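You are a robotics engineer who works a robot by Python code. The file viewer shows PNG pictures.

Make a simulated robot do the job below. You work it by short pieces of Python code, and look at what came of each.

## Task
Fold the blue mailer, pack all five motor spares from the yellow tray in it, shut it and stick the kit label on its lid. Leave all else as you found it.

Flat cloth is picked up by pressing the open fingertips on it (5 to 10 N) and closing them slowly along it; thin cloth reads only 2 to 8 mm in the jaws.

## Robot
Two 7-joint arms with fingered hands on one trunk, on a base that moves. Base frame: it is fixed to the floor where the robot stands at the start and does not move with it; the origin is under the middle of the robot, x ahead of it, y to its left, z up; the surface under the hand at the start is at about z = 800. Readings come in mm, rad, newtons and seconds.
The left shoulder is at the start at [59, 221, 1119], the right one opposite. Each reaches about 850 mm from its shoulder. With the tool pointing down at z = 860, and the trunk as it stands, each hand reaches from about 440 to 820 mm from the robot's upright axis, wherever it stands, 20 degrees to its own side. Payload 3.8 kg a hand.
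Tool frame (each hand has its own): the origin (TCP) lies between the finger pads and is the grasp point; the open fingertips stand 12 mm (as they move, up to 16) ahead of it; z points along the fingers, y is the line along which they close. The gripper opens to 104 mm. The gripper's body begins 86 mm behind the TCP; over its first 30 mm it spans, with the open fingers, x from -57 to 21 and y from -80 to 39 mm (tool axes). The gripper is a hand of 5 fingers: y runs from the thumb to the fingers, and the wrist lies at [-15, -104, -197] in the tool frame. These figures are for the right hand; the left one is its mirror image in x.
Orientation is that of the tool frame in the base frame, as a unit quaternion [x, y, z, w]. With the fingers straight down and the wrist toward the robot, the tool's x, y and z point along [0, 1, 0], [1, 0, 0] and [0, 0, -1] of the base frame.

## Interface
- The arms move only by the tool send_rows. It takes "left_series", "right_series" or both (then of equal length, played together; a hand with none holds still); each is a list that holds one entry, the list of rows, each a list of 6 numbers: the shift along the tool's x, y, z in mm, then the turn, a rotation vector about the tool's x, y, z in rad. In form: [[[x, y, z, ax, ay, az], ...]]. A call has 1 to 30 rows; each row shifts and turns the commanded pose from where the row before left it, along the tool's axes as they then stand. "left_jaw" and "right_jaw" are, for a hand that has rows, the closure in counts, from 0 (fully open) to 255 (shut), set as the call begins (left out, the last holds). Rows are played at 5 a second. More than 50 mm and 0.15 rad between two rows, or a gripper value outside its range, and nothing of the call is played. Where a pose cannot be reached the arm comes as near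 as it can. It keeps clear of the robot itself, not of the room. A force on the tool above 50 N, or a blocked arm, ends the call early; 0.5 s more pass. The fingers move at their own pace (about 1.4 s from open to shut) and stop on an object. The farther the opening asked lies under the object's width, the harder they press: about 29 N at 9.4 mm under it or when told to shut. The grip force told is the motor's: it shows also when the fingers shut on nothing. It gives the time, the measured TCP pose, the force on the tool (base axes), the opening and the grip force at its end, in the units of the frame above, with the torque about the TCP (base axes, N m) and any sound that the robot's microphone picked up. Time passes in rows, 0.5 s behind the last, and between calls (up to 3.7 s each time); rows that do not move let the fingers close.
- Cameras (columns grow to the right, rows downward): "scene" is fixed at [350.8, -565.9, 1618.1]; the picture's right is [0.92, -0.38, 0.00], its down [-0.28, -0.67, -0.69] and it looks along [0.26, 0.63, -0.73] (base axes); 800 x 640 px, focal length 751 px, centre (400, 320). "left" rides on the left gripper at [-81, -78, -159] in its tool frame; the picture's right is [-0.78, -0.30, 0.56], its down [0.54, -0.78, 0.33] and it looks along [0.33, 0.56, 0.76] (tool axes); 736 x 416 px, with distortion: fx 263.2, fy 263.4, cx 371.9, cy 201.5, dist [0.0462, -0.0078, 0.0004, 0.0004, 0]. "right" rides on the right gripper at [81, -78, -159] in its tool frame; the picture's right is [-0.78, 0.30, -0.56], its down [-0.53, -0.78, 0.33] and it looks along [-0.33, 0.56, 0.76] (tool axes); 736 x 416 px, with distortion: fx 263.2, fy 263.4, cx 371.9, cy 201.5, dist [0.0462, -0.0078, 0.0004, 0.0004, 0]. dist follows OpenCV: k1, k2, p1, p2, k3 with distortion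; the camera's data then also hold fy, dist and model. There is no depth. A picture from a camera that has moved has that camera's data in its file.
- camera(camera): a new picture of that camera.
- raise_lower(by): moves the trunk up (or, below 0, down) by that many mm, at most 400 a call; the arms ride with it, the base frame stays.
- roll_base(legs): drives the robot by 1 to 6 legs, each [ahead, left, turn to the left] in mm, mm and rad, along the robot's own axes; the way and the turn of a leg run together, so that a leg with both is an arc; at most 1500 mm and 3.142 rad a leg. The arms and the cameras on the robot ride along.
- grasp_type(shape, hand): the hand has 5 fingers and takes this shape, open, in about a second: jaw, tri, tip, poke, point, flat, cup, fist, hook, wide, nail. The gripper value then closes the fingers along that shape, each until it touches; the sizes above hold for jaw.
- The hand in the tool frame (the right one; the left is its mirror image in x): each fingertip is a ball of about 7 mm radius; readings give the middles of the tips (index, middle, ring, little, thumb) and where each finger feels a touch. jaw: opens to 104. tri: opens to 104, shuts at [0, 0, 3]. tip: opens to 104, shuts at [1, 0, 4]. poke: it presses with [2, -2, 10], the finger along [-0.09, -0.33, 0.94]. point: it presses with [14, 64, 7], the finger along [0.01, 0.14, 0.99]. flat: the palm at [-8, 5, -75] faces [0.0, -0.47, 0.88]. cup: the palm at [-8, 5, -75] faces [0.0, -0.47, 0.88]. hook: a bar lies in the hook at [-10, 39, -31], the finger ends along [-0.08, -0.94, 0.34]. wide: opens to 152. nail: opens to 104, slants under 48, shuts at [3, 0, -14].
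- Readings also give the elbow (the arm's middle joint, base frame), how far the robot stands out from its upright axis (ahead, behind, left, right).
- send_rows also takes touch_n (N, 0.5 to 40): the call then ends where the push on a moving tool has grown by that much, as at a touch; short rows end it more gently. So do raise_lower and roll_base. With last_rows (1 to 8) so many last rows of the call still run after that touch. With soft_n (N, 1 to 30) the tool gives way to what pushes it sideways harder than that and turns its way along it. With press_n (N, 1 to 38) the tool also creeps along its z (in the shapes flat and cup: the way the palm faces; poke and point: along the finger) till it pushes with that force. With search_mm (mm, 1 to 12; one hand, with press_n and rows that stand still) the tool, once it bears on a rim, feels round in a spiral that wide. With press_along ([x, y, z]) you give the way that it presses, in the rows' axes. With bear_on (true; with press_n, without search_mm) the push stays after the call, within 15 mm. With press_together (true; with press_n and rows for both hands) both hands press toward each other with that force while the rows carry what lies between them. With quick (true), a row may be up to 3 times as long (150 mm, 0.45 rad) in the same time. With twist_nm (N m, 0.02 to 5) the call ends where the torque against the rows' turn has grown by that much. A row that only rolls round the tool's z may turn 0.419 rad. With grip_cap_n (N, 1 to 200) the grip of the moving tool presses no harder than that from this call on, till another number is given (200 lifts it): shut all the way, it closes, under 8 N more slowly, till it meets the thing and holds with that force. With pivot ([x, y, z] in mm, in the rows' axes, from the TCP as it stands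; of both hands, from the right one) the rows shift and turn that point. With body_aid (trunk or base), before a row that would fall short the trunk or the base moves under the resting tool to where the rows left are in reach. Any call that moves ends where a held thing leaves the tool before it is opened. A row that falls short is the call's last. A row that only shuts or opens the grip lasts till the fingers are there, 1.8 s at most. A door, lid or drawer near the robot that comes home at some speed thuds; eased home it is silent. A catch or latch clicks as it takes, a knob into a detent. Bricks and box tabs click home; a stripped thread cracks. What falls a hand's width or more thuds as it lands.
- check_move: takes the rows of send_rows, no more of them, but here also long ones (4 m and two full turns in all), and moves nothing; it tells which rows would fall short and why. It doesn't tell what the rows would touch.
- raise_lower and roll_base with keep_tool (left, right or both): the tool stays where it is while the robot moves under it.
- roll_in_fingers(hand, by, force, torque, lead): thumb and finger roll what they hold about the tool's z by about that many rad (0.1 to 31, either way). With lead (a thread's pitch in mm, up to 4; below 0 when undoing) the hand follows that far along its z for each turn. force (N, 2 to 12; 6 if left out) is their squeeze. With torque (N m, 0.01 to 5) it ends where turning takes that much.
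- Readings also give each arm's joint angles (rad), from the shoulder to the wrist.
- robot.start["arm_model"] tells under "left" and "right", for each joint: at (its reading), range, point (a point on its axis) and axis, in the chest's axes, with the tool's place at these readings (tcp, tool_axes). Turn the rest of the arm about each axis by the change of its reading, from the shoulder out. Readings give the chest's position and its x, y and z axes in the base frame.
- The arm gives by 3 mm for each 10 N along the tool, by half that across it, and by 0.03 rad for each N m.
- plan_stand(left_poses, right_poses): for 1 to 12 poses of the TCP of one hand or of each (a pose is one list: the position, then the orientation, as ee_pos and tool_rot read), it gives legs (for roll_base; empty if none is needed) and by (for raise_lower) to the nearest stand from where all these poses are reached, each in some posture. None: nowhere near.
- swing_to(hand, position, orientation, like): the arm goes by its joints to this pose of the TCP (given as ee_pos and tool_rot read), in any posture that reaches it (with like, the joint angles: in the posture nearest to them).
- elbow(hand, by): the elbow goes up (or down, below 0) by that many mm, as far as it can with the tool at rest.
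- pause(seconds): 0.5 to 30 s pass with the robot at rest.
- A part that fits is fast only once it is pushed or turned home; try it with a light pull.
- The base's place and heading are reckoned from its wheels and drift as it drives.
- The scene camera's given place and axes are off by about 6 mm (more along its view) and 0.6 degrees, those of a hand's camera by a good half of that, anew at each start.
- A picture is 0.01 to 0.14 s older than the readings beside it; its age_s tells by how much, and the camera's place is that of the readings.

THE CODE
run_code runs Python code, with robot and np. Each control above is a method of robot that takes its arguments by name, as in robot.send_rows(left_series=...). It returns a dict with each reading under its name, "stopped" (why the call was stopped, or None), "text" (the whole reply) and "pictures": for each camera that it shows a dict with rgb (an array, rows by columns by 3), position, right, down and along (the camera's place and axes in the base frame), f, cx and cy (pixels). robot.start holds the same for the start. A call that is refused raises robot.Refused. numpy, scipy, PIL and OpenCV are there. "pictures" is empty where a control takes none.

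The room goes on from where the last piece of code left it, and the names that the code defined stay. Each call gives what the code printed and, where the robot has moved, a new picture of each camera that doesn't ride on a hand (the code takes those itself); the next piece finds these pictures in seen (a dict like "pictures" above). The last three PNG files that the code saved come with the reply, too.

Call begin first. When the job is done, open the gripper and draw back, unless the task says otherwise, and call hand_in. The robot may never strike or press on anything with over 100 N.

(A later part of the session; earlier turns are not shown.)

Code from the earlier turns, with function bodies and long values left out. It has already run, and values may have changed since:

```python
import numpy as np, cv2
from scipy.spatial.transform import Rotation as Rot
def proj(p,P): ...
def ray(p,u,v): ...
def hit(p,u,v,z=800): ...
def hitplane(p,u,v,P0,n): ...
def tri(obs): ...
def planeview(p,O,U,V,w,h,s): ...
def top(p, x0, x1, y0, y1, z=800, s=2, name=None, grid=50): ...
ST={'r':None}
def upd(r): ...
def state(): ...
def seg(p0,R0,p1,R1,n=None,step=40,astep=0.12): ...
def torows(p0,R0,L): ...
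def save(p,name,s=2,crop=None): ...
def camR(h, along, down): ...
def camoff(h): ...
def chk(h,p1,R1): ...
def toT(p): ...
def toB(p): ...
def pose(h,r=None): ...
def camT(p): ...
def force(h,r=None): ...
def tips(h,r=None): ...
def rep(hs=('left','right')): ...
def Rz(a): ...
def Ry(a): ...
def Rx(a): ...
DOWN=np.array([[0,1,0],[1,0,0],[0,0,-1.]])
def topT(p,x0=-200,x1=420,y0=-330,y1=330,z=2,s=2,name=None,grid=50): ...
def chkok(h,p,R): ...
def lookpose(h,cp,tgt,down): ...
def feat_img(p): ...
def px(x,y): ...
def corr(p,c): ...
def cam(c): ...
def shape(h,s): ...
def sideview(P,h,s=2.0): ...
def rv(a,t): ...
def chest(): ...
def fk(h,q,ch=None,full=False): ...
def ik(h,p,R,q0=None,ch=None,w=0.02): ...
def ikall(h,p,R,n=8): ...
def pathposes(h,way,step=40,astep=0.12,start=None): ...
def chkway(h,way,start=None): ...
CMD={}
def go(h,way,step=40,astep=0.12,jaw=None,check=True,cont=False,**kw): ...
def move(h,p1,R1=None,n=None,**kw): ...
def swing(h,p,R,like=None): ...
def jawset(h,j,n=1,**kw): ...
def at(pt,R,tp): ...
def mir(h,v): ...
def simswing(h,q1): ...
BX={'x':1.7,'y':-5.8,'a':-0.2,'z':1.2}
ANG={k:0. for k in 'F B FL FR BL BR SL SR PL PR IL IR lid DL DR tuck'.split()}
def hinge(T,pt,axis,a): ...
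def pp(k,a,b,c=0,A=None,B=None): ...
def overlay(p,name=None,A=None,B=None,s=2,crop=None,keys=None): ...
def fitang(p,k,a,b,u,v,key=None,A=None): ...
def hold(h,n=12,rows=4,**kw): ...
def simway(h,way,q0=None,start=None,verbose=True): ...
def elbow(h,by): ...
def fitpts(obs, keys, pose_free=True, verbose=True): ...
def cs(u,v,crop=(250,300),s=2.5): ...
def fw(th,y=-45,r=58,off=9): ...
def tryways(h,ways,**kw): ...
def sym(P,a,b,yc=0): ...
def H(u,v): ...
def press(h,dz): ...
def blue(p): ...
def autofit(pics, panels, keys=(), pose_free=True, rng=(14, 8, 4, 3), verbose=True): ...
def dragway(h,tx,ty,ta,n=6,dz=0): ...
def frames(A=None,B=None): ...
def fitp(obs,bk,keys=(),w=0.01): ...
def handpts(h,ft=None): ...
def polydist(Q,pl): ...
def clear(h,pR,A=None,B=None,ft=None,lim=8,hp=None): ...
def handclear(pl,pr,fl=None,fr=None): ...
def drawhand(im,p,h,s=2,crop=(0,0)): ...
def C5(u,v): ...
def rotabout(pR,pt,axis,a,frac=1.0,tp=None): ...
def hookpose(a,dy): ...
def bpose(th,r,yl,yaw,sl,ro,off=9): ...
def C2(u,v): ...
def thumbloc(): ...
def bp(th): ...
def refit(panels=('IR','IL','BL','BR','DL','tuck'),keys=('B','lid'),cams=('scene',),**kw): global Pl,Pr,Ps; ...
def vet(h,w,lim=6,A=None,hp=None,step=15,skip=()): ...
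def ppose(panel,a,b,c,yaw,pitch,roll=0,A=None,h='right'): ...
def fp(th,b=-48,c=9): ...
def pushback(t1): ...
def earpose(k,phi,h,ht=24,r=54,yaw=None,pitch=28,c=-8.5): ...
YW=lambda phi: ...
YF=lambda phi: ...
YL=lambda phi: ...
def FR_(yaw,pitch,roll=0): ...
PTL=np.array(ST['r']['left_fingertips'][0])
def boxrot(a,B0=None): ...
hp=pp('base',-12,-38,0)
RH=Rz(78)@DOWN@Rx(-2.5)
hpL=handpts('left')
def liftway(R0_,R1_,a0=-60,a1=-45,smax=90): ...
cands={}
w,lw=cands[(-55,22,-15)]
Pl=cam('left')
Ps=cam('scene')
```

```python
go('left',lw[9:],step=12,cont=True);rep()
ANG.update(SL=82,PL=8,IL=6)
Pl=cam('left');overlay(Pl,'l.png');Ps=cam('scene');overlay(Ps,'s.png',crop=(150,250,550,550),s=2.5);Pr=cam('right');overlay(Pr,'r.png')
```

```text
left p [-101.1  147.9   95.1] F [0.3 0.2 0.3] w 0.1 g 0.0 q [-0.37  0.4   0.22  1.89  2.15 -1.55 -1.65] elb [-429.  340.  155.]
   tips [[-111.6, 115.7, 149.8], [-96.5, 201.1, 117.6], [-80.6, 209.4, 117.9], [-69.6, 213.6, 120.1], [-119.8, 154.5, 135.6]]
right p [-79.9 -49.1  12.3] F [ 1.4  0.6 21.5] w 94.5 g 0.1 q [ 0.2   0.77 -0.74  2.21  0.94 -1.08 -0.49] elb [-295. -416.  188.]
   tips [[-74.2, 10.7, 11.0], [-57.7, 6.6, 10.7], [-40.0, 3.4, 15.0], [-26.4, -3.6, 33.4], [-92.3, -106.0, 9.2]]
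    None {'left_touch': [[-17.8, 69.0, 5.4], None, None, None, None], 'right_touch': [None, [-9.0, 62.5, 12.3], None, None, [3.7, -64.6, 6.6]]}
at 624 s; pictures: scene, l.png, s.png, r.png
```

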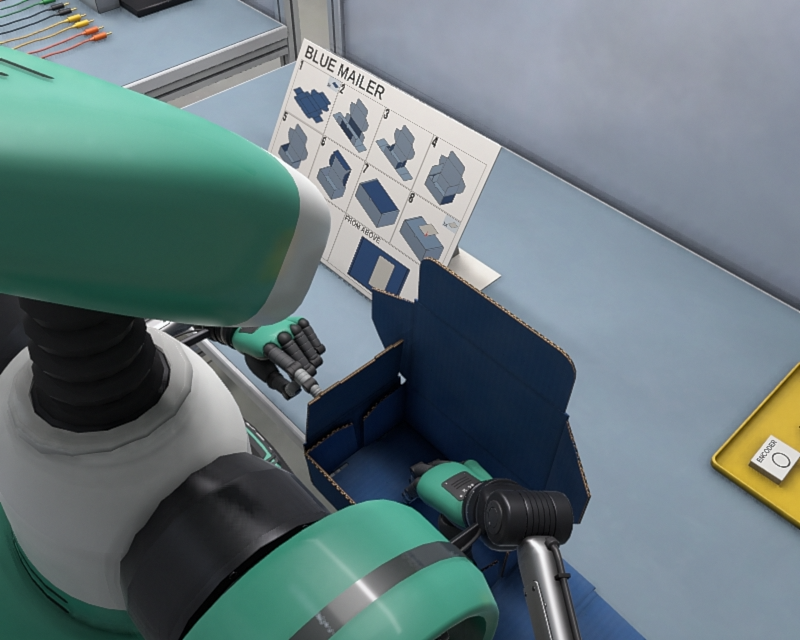

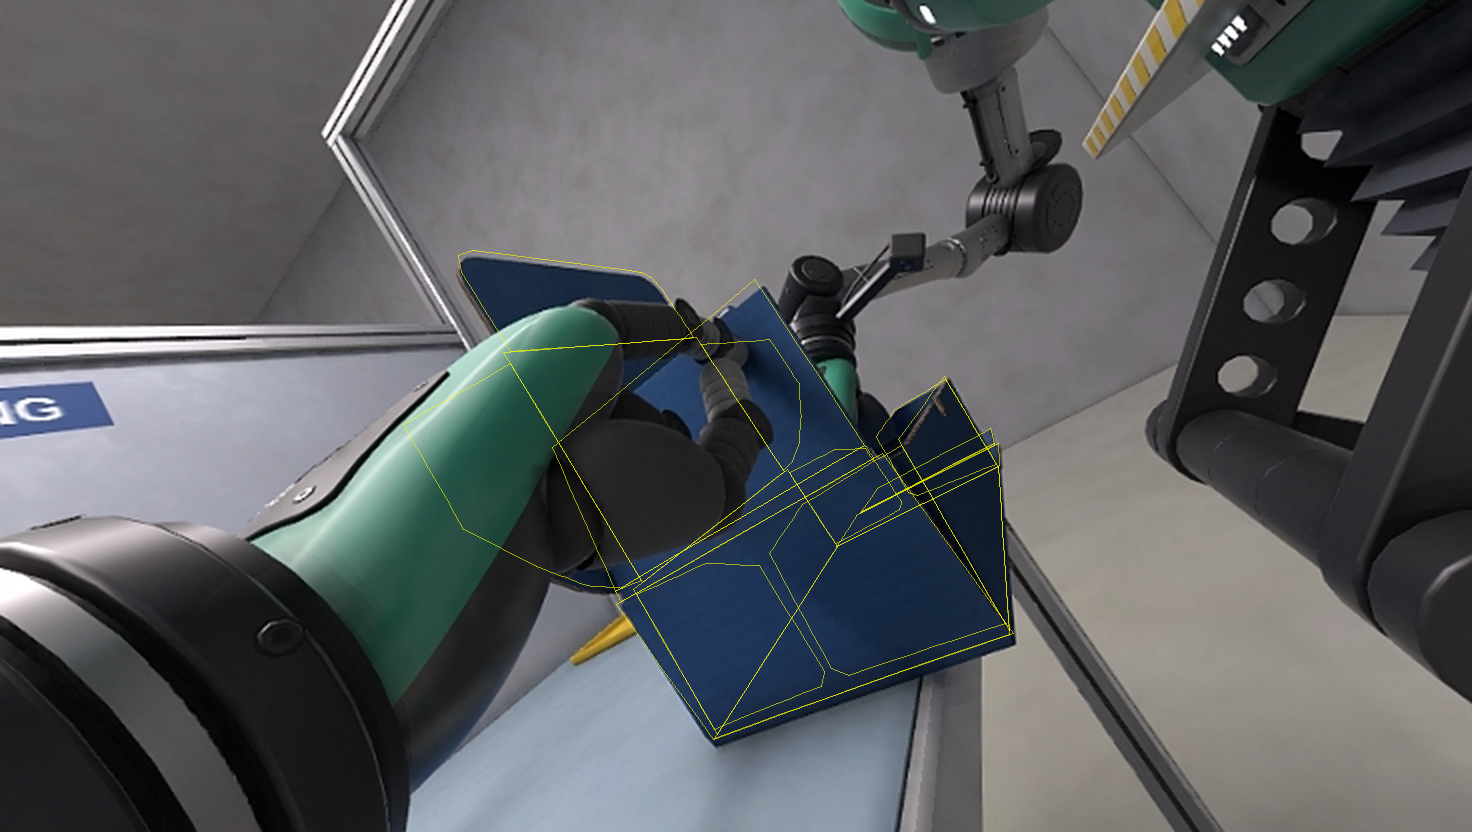

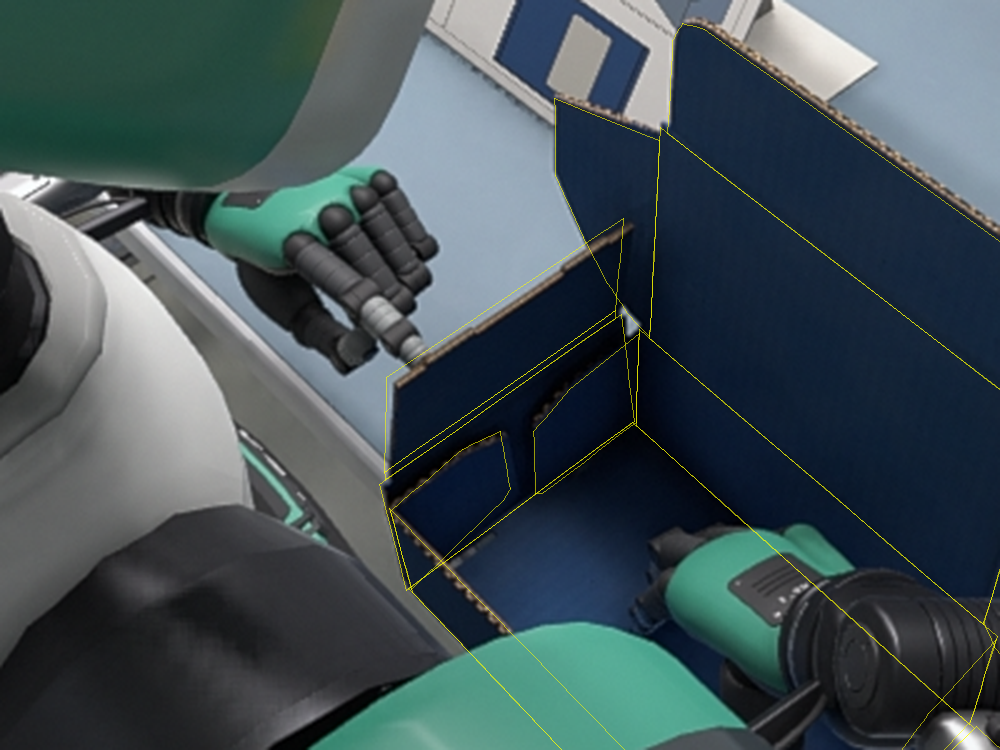

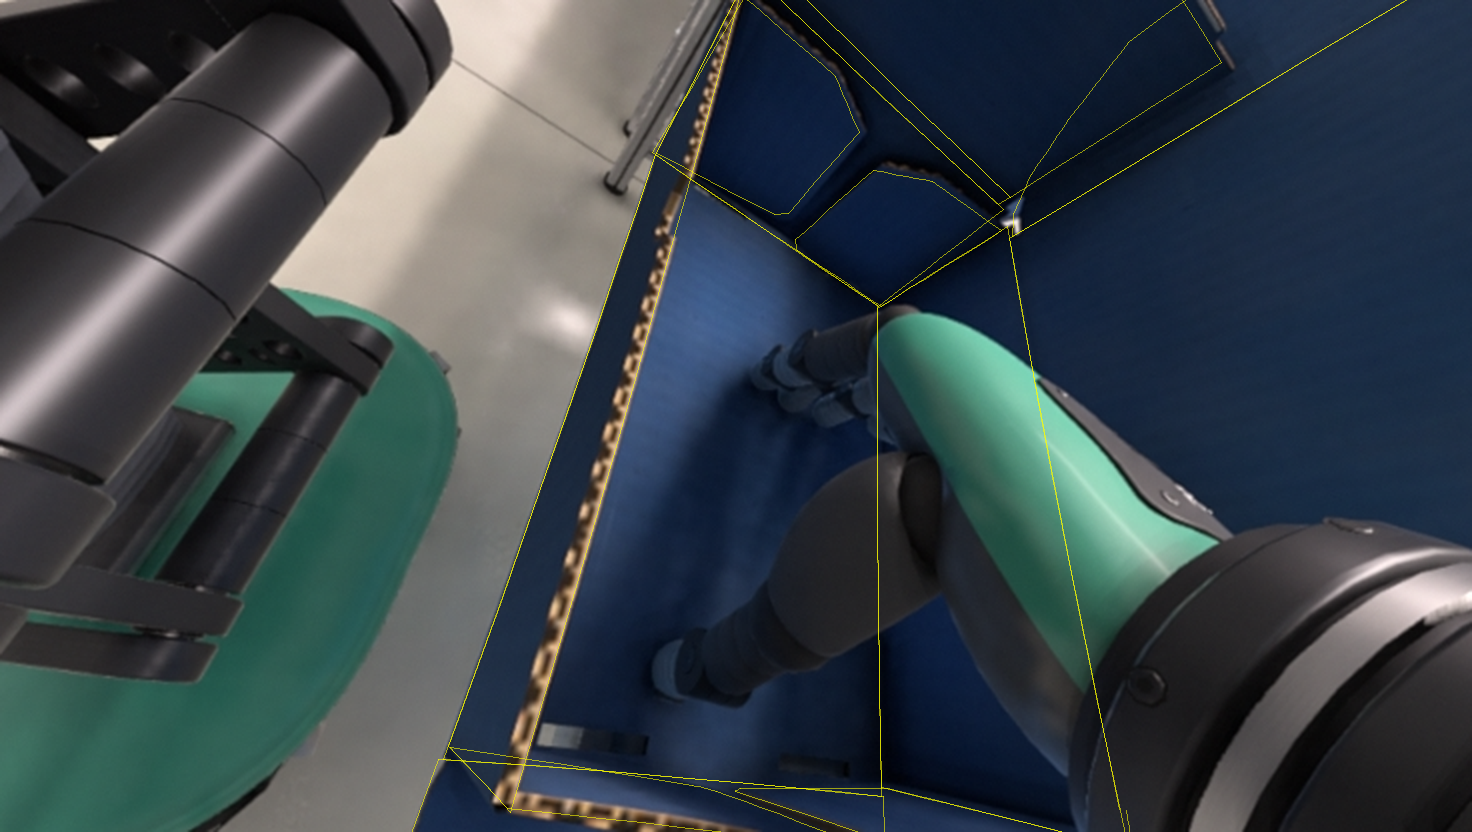

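```python
R=FR_(-85,32,0)
def Apsi(psi,S=88,s='L'): 
    t=psi+90-S;return {'S'+s:S,'P'+s:t/2,'I'+s:t/2}
w=[at(pp('IL',-42,60,-8.5,A=Apsi(ps,86)),FR_(-87,30+ps*0.3,0),PTL) for ps in(20,30,40,50)]
print([clear('left',x,A=Apsi(ps,86),lim=4,hp=hpL) for x,ps in zip(w,(20,30,40,50))],handclear(w[-1],pose('right')))
go('left',w,step=12,cont=True);rep()
Ps=cam('scene');overlay(Ps,'s0.png',A=Apsi(50,86),crop=(150,250,550,550),s=2.5)
go('left',w[::-1][1:]+[lw[-1],(lw[-1][0]+[0,45,-5],lw[-1][1]),(lw[-1][0]+[10,120,0],FR_(-90,35))],step=25,cont=True)
Pl=cam('left');Ps=cam('scene');ANG.update(SL=60,PL=15,IL=15)
overlay(Pl,'l.png');overlay(Ps,'s.png',crop=(150,250,550,550),s=2.5)
```

```text
[{'idx-IL': 0}, {'idx-IL': 0}, {'idx-IL': 0}, {'idx-IL': 0}] 84
left p [-99.9 115.7  90.5] F [-0.5  1.   1.9] w 0.1 g 0.1 q [-0.36  0.48  0.13  2.06  1.91 -1.41 -1.48] elb [-421.  356.  162.]
   tips [[-111.5, 70.6, 135.7], [-92.5, 161.2, 125.7], [-76.2, 168.5, 127.7], [-65.0, 171.5, 130.5], [-117.6, 112.5, 131.8]]
right p [-80.  -49.   12.1] F [ 1.1 -1.  20. ] w 94.1 g 0.0 q [ 0.21  0.77 -0.74  2.21  0.94 -1.09 -0.49] elb [-295. -416.  188.]
   tips [[-74.4, 10.9, 10.5], [-57.8, 6.8, 10.3], [-40.2, 3.5, 14.6], [-26.5, -3.3, 33.1], [-92.4, -105.9, 9.3]]
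    None {'left_touch': [[-13.8, 62.5, 6.3], None, None, None, None], 'right_touch': [None, [-9.3, 62.0, 10.9], None, None, [3.2, -64.9, 7.1]]}
at 630 s; pictures: scene, s0.png, l.png, s.png
```

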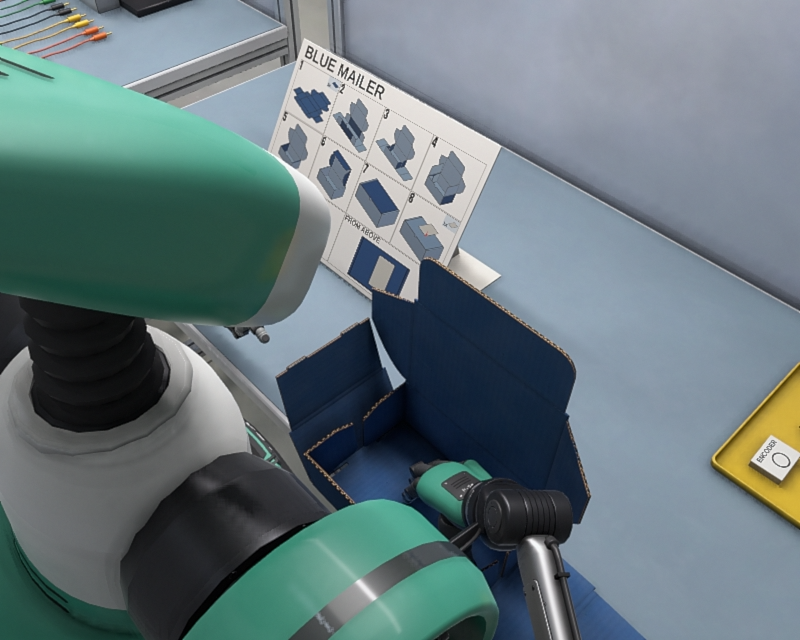

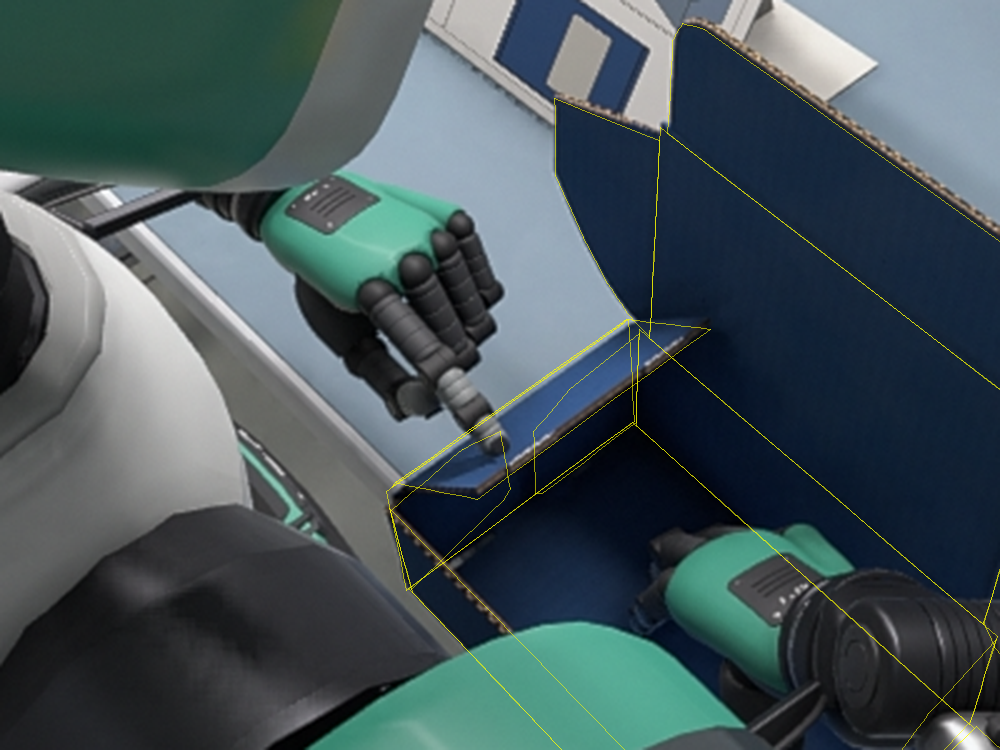

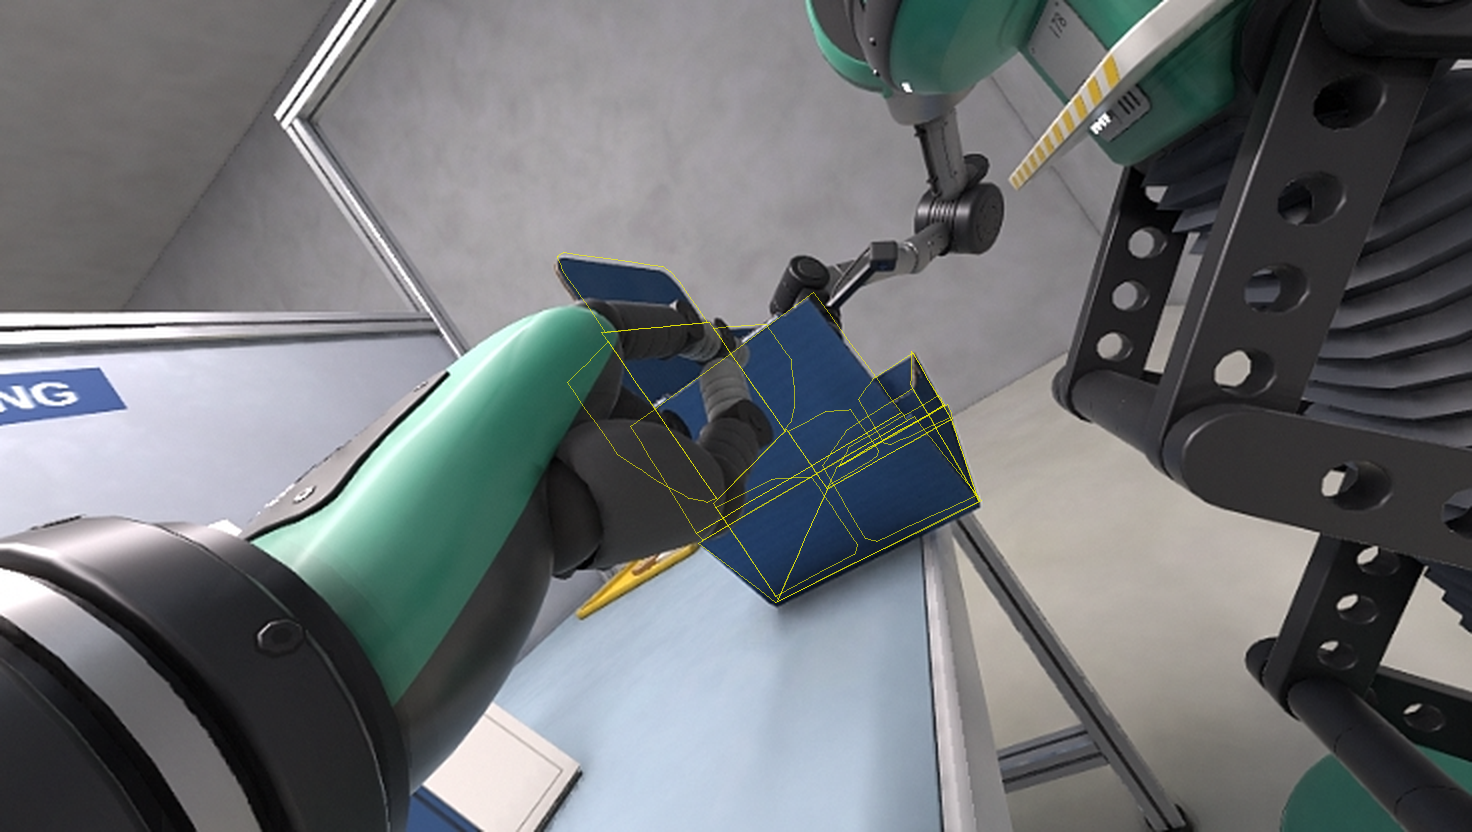

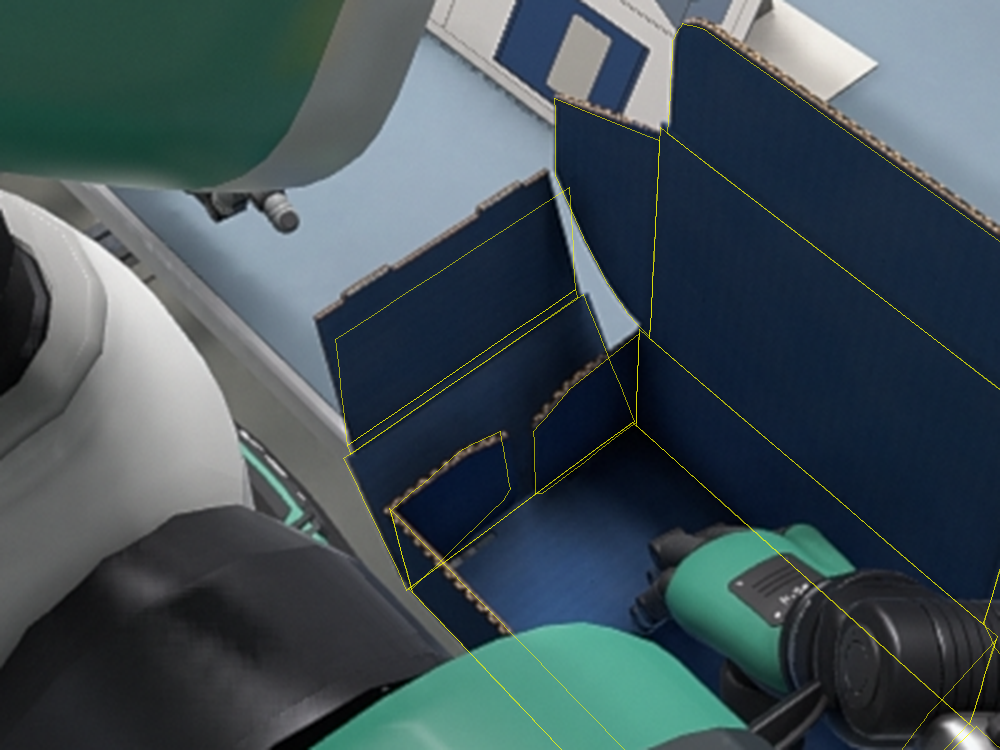

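```python
ANG.update(SL=60,PL=10,IL=10)
hp2=pp('base',-12,-53,0)
go('right',[(np.r_[hp[:2],24],RH)],step=8,check=False)
go('right',[(np.r_[hp2[:2],26],RH)]*3,jaw=70,cont=True,check=False)
go('right',[(np.r_[hp2[:2],12],RH)],step=4,touch_n=3);rep('right')
p,R=pose('right');go('right',[(p-[0,0,9],RH)],step=3,check=False);rep('right')
shape('left','jaw')
JT={}
for j in(0,255,215,170,130,100,70):
    jawset('left',j,1);JT[j]=np.array(ST['r']['left_fingertips']);print(j,ST['r']['left_width'],JT[j].round(1).tolist())
```

```text
STOP right stopped in row 2 (right hand): the force on the tool changed by as much as was asked; the commanded pose now lies on the row's line, as far along as the tool got
right p [-83.5 -67.7  15.7] F [-0.4 -0.3  0.4] w 74.6 g 0.0 q [ 0.16  0.85 -0.69  2.24  1.01 -1.04 -0.52] elb [-306. -430.  203.]
   tips [[-79.3, -21.8, 13.1], [-64.5, -26.2, 13.2], [-47.7, -29.8, 17.6], [-31.8, -32.1, 31.9], [-93.5, -113.2, 11.2]]
    stopped in row 2 (right hand): the force on the tool changed by as much as was asked; the commanded pose now lies on the row's line, as far along as the tool got {}
right p [-81.7 -67.   15.9] F [ 0.4  1.8 18.4] w 74.5 g 0.0 q [ 0.17  0.84 -0.7   2.24  0.98 -1.06 -0.5 ] elb [-304. -430.  202.]
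   tips [[-77.2, -21.3, 12.2], [-62.4, -25.6, 12.5], [-45.7, -29.2, 17.0], [-29.9, -31.2, 31.5], [-91.8, -112.6, 12.5]]
    None {'right_touch': [None, None, None, None, [4.1, -51.8, 10.7]]}
0 95.8 [[-7.2, 58.9, 1.5], [11.2, 58.2, 3.9], [27.3, 59.0, 0.1], [42.9, 57.0, -19.0], [0.1, -59.6, 1.5]]
255 0.0 [[-6.1, 3.9, 3.8], [10.8, 1.4, 3.5], [26.6, 4.1, 0.5], [43.0, 7.4, -12.6], [-0.5, -6.2, 3.5]]
215 16.3 [[-6.0, 15.2, 4.1], [11.1, 14.7, 4.5], [26.6, 15.7, -0.9], [42.6, 18.8, -12.1], [-0.6, -15.2, 3.3]]
170 34.3 [[-6.2, 24.0, 3.9], [11.0, 23.8, 3.9], [26.9, 25.9, 0.0], [42.8, 25.9, -11.9], [-0.4, -24.8, 2.6]]
130 49.2 [[-6.3, 31.5, 4.5], [10.6, 31.7, 4.0], [27.1, 32.4, 0.1], [41.8, 35.5, -11.6], [1.1, -32.3, 2.9]]
100 61.6 [[-5.7, 37.3, 3.7], [10.8, 37.6, 4.2], [26.6, 38.5, 0.0], [42.4, 39.9, -11.8], [0.0, -39.3, 3.3]]
70 73.3 [[-6.1, 44.3, 3.5], [9.6, 43.5, 4.6], [26.5, 45.4, -0.3], [41.6, 45.5, -12.6], [0.3, -45.4, 3.2]]
at 648 s; pictures: scene
```

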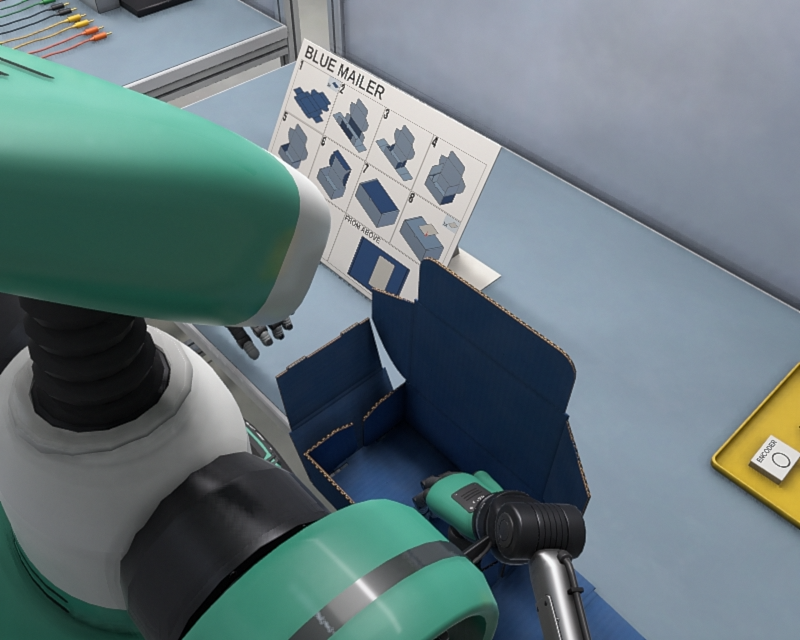

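```python
RH=Rz(78)@DOWN@Rx(-0.3)
go('right',[(CMD['right'][0]-[0,0,0.5],RH)],step=3,cont=True,check=False);rep('right')
def jtips(j,h='left'):
    js=sorted(JT);A=np.array([JT[k] for k in js]);o=np.array([[np.interp(j,js,A[:,i,c]) for c in range(3)] for i in range(5)])
    return o if h=='left' else o*[-1,1,1]
def jforD(D): return float(np.clip((119-D)/104*255,0,255))
def rollpose(psi,s='L',xb=-12,r=55,zt=None,j=None,S=90,gap=0,dyaw=0):
    m=1 if s=='L' else -1;h='left' if s=='L' else 'right';A=Apsi(psi,S,s)
    zt=zt or float(np.interp(psi,[45,90,135,160,180],[55,55,47,38,32]))
    f=pp('I'+s,xb,r*m,-8.3,A=A);t=pp('S'+s,xb,zt*m,-8.3-gap,A=A)
    D=np.linalg.norm(f-t);y=(f-t)/D;x=Rz(BX['a'])@np.array([m*1.,0,0]);R=np.c_[x,y,np.cross(x,y)]@Rz(dyaw)
    j=jforD(D) if j is None else j;T=jtips(j,h);fm=(T[0]+T[1])/2;fm[0]=0
    return (f-R@fm,R),j,A
for psi in(45,60,75,90,105,120,135,150,165,180):
    pR,j,A=rollpose(psi);hp_=handpts('left',jtips(j))
    print(psi,pR[0].round(),'pitch',round(np.degrees(np.arcsin(-pR[1][2,2]))),'j',round(j),clear('left',pR,A=A,lim=6,hp=hp_),np.round(ik('left',*pR)[1:],2),handclear(pR,pose('right'),fl=jtips(j)),clear('right',pose('right'),A=A,lim=15).get('idx-IL'))
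```

```text
right p [-82.6 -67.5  14. ] F [-1.3 -1.7 13.9] w 74.1 g 0.0 q [ 0.19  0.83 -0.71  2.24  0.96 -1.09 -0.48] elb [-300. -426.  201.]
   tips [[-78.4, -21.8, 9.4], [-62.7, -26.2, 11.4], [-46.8, -29.6, 14.2], [-30.9, -31.2, 28.7], [-92.3, -112.3, 11.3]]
    None {'right_touch': [[10.2, 48.2, 11.0], [-7.6, 44.8, 11.2], None, None, [4.0, -50.7, 11.3]]}
45 [-79.  97.  98.] pitch 29 j 74 {'thb-FL': -5, 'thb-SL': 0, 'mid-IL': -1, 'idx-IL': 0, 'ring-IL': 4} [0.03 0.55] 95 None
60 [-79.  91.  93.] pitch 39 j 80 {'thb-FL': -5, 'thb-SL': -1, 'mid-IL': -1, 'idx-IL': 0, 'ring-IL': 4} [0.02 0.57] 81 None
75 [-79.  86.  87.] pitch 49 j 88 {'thb-FL': -5, 'thb-SL': -1, 'mid-IL': -1, 'idx-IL': 0, 'ring-IL': 4} [0.01 0.47] 67 None
90 [-79.  83.  80.] pitch 60 j 100 {'thb-FL': -6, 'thb-SL': -1, 'thb-PL': 6, 'mid-IL': -1, 'idx-IL': 0, 'ring-IL': 4} [0.02 0.38] 56 None
105 [-79.  82.  71.] pitch 68 j 112 {'thb-FL': -6, 'thb-SL': -2, 'thb-PL': 3, 'mid-IL': 0, 'idx-IL': 0, 'ring-IL': 3} [0.03 0.33] 48 None
120 [-79.  83.  63.] pitch 77 j 128 {'thb-FL': -7, 'thb-SL': -2, 'thb-PL': 0, 'mid-IL': 0, 'idx-IL': -1, 'thb-IL': 5, 'ring-IL': 3} [0.05 0.29] 41 None
135 [-79.  86.  55.] pitch 86 j 148 {'thb-FL': -7, 'thb-SL': -4, 'thb-PL': -4, 'mid-IL': 0, 'idx-IL': 0, 'thb-IL': 2, 'ring-IL': 3} [0.07 0.27] 38 None
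150 [-79.  90.  46.] pitch 88 j 172 {'thb-FL': -6, 'thb-SL': -3, 'thb-PL': -3, 'mid-IL': 0, 'idx-IL': 0, 'thb-IL': 2, 'ring-IL': 3} [0.09 0.26] 38 None
165 [-79.  96.  39.] pitch 83 j 202 {'thb-FL': -11, 'thb-SL': -8, 'thb-PL': -8, 'mid-IL': -1, 'idx-IL': 0, 'thb-IL': -2, 'ring-IL': 2} [0.06 0.27] 41 None
180 [-79. 101.  34.] pitch 78 j 235 {'thb-FL': -9, 'mid-BL': 2, 'ring-BL': 4, 'mid-SL': 5, 'thb-SL': -13, 'thb-PL': -12, 'mid-IL': -1, 'idx-IL': 0, 'thb-IL': -7, 'ring-IL': 2} [0.08 0.27] 49 None
at 648 s; pictures: scene
```

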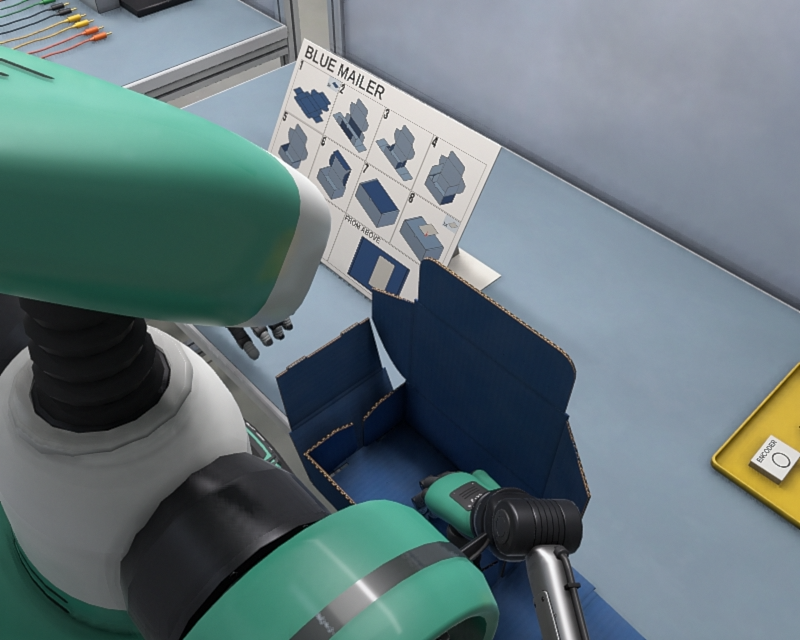

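```python
go('right',[(CMD['right'][0]-[0,0,2],RH)],step=3,cont=True,check=False)
def rollpose(psi,s='L',xb=-12,r=None,j=None,S=90,gap=0.5,pitch=None):
    m=1 if s=='L' else -1;h='left' if s=='L' else 'right';A=Apsi(psi,S,s)
    r=r or float(np.interp(psi,[120,180],[55,50]))
    pitch=pitch or float(np.interp(psi,[45,60,75,90,105,120,135,150,165,180],[30,39,48,57,64,69,73,75,77,78]))
    R=FR_(BX['a']-90*m,pitch);f=pp('I'+s,xb,r*m,-8.3,A=A)
    T_=frames(A)['S'+s];n=-T_[:3,2];D=((f-T_[:3,3])@n-8.3-gap)/(R[:,1]@n)
    j=jforD(D) if j is None else j;T=jtips(j,h);fm=(T[0]+T[1])/2;fm[0]=0
    return (f-R@fm,R),j,A
for psi in(45,60,75,90,105,120,135,150,165,180):
    pR,j,A=rollpose(psi);hp_=handpts('left',jtips(j))
    print(psi,pR[0].round(),'j',round(j),{k:v for k,v in clear('left',pR,A=A,lim=4,hp=hp_).items() if 'FL' not in k},np.round(ik('left',*pR)[1:],2),handclear(pR,pose('right'),fl=jtips(j)))
p45,j45,_=rollpose(45)
w=[(p45[0]+[0,150,12],p45[1]),(p45[0]+[0,100,10],p45[1])]
print(vet('left',w,lim=5))
go('left',w,jaw=78)
go('left',[(p45[0]+[0,40,10],p45[1]),p45],step=12,cont=True);rep()
Pl=cam('left');Ps=cam('scene');ANG.update(Apsi(45,90))
overlay(Pl,'l.png');overlay(Ps,'s.png',crop=(150,250,550,550),s=2.5)
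```

```text
45 [-79.  97.  99.] j 75 {'thb-SL': 0, 'mid-IL': -1, 'idx-IL': 0} [0.03 0.56] 93
60 [-79.  91.  93.] j 76 {'thb-SL': 0, 'mid-IL': -1, 'idx-IL': 0} [0.02 0.58] 79
75 [-79.  86.  86.] j 82 {'thb-SL': 0, 'mid-IL': -1, 'idx-IL': 0, 'ring-IL': 4} [0.01 0.49] 66
90 [-79.  83.  78.] j 93 {'thb-SL': -1, 'mid-IL': -1, 'idx-IL': 0, 'ring-IL': 4} [0.02 0.42] 54
105 [-79.  82.  68.] j 104 {'thb-SL': -1, 'mid-IL': 0, 'idx-IL': 0, 'ring-IL': 3} [0.02 0.37] 46
120 [-79.  84.  58.] j 119 {'thb-SL': -1, 'mid-IL': 0, 'idx-IL': -1, 'ring-IL': 3} [0.03 0.36] 42
135 [-79.  87.  49.] j 143 {'thb-SL': -1, 'mid-IL': 0, 'idx-IL': -1, 'ring-IL': 3} [0.03 0.35] 41
150 [-79.  92.  41.] j 170 {'thb-SL': -1, 'mid-IL': 0, 'idx-IL': 0, 'ring-IL': 3} [0.03 0.35] 48
165 [-79.  99.  37.] j 201 {'thb-SL': -1, 'mid-IL': -1, 'idx-IL': 0, 'ring-IL': 1, 'lit-IL': 3} [0.04 0.35] 56
180 [-79. 103.  35.] j 234 {'mid-BL': 2, 'ring-BL': 2, 'lit-BL': 3, 'thb-SL': -3, 'idx-PL': 4, 'lit-PL': 0, 'mid-IL': -1, 'idx-IL': 0, 'thb-IL': 3, 'ring-IL': 0, 'lit-IL': 0} [0.05 0.35] 66
   [-79. 197. 109.] {'mid-IL': 0, 'idx-IL': 1, 'ring-IL': 3}
False
left p [-78.   96.9  97. ] F [-0.6  2.6  1.8] w 70.9 g 0.1 q [-0.2   0.38  0.05  1.83  2.08 -1.53 -1.6 ] elb [-385.  326.  140.]
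   tips [[-83.9, 72.3, 132.1], [-67.4, 72.2, 131.9], [-51.7, 74.6, 135.4], [-36.7, 86.0, 139.8], [-77.2, 116.2, 57.6]]
right p [-83.5 -66.9  14.4] F [-1.8 -6.9 21.5] w 72.8 g 0.2 q [ 0.18  0.83 -0.71  2.24  0.96 -1.08 -0.49] elb [-299. -425.  200.]
   tips [[-79.2, -21.2, 10.1], [-63.2, -25.8, 11.7], [-47.7, -29.0, 15.1], [-31.8, -30.8, 29.6], [-92.8, -110.8, 10.4]]
    None {'left_touch': [None, [8.7, 42.5, 12.1], None, None, [0.4, -41.7, 8.4]], 'right_touch': [None, [-7.6, 45.6, 11.4], None, None, [4.7, -50.9, 10.2]]}
at 653 s; pictures: scene, l.png, s.png
```

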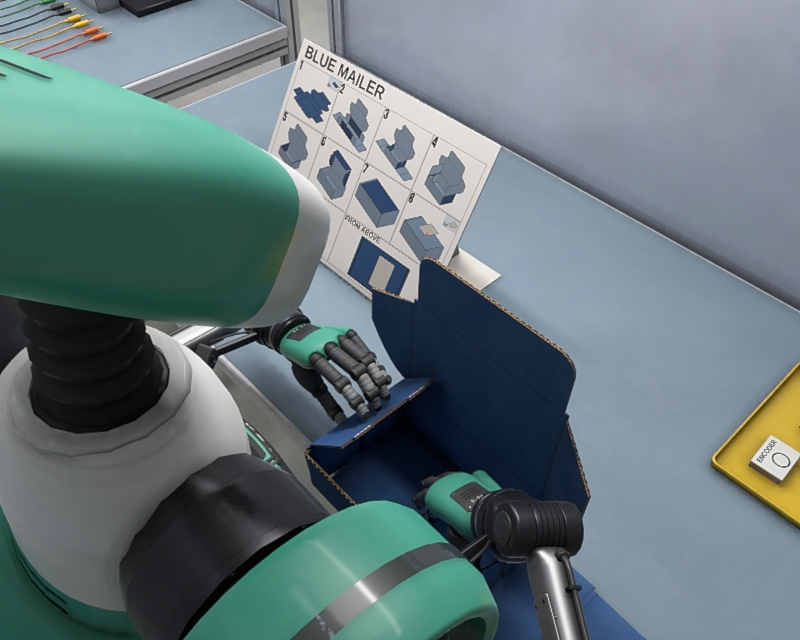

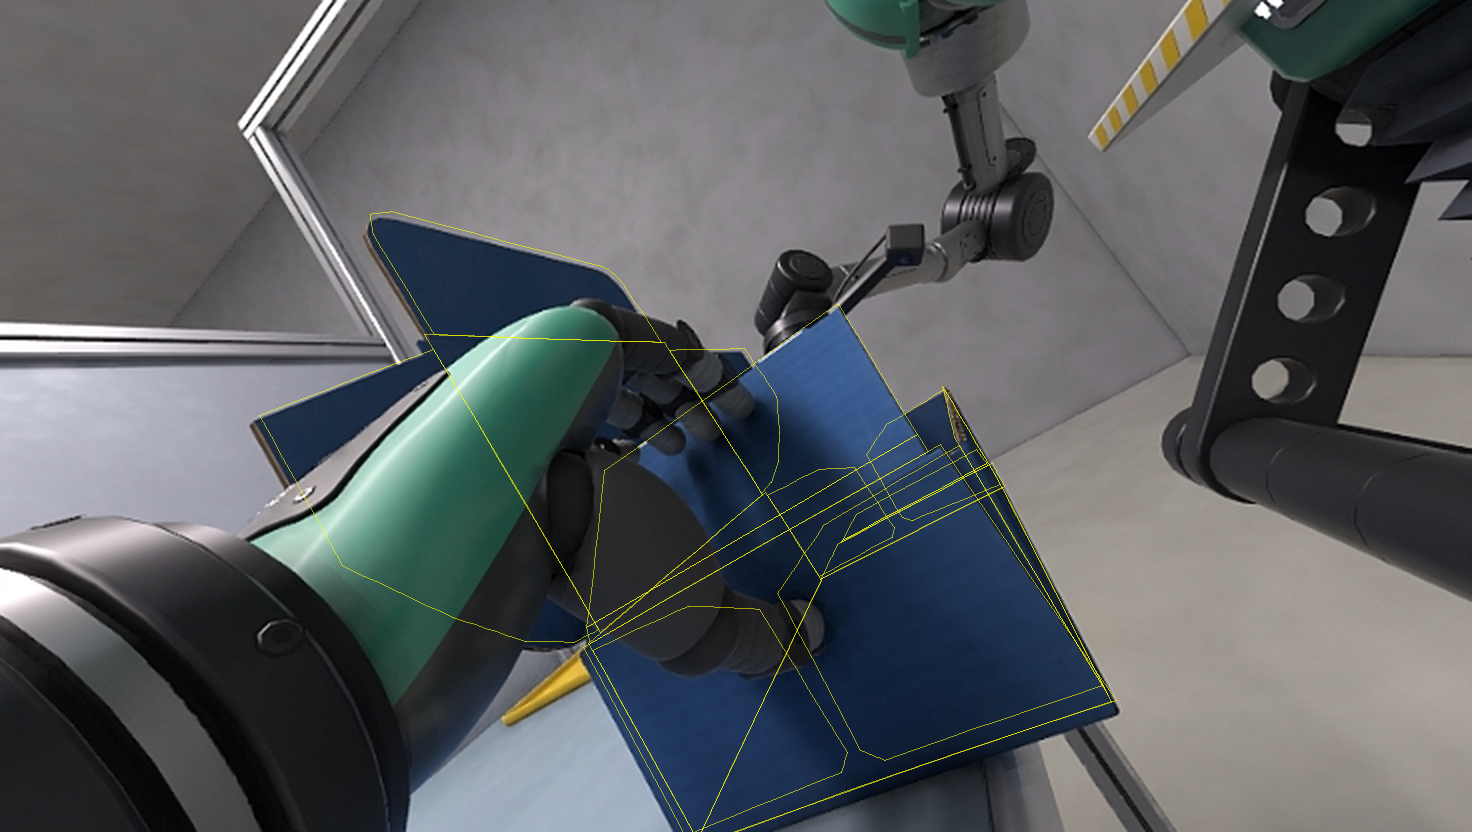

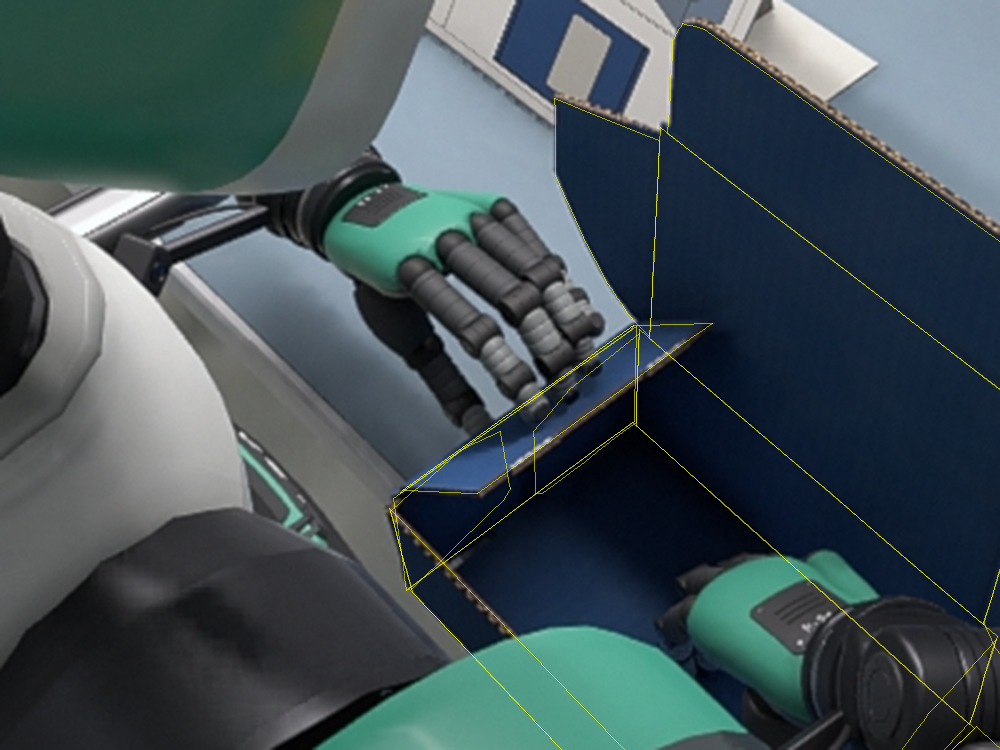

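```python
def rollstep(ps0,ps1,j,s='L',**kw):
    h='left' if s=='L' else 'right'
    w=[rollpose(ps,s,j=j,**kw)[0] for ps in np.linspace(ps0,ps1,max(2,int(abs(ps1-ps0)/4)+1))[1:]]
    r=go(h,w,step=8,cont=True,jaw=int(j),check=False);print(ps1,'F',force(h),'w',r[h+'_width'],'g',r[h+'_grasp_force'],[t is not None for t in r.get(h+'_touch',[])],[l for l in r['text'].split('\n') if 'sound' in l or 'heard' in l or 'click' in l])
    return r
print(chkway('left',[rollpose(ps)[0] for ps in range(60,181,15)]))
rollstep(45,75,78);rollstep(75,90,91);rollstep(90,105,103);rollstep(105,120,118)
Pl=cam('left');Ps=cam('scene');Pr=cam('right');ANG.update(Apsi(120,90))
overlay(Pl,'l.png');overlay(Ps,'s.png',crop=(150,250,550,550),s=2.5);overlay(Pr,'r.png')
```

```text
(True, 'every row is in reach')
75 F [0.8 3.  2.2] w 67.9 g 2.3 [True, True, False, False, True] []
90 F [0.5 2.3 2. ] w 66.0 g 1.5 [True, True, False, False, True] []
105 F [0.3 3.4 5.4] w 60.3 g 3.6 [True, True, False, False, True] []
120 F [-0.2  3.8  5. ] w 57.6 g 5.1 [True, False, False, False, True] []
at 658 s; pictures: scene, l.png, s.png, r.png
```

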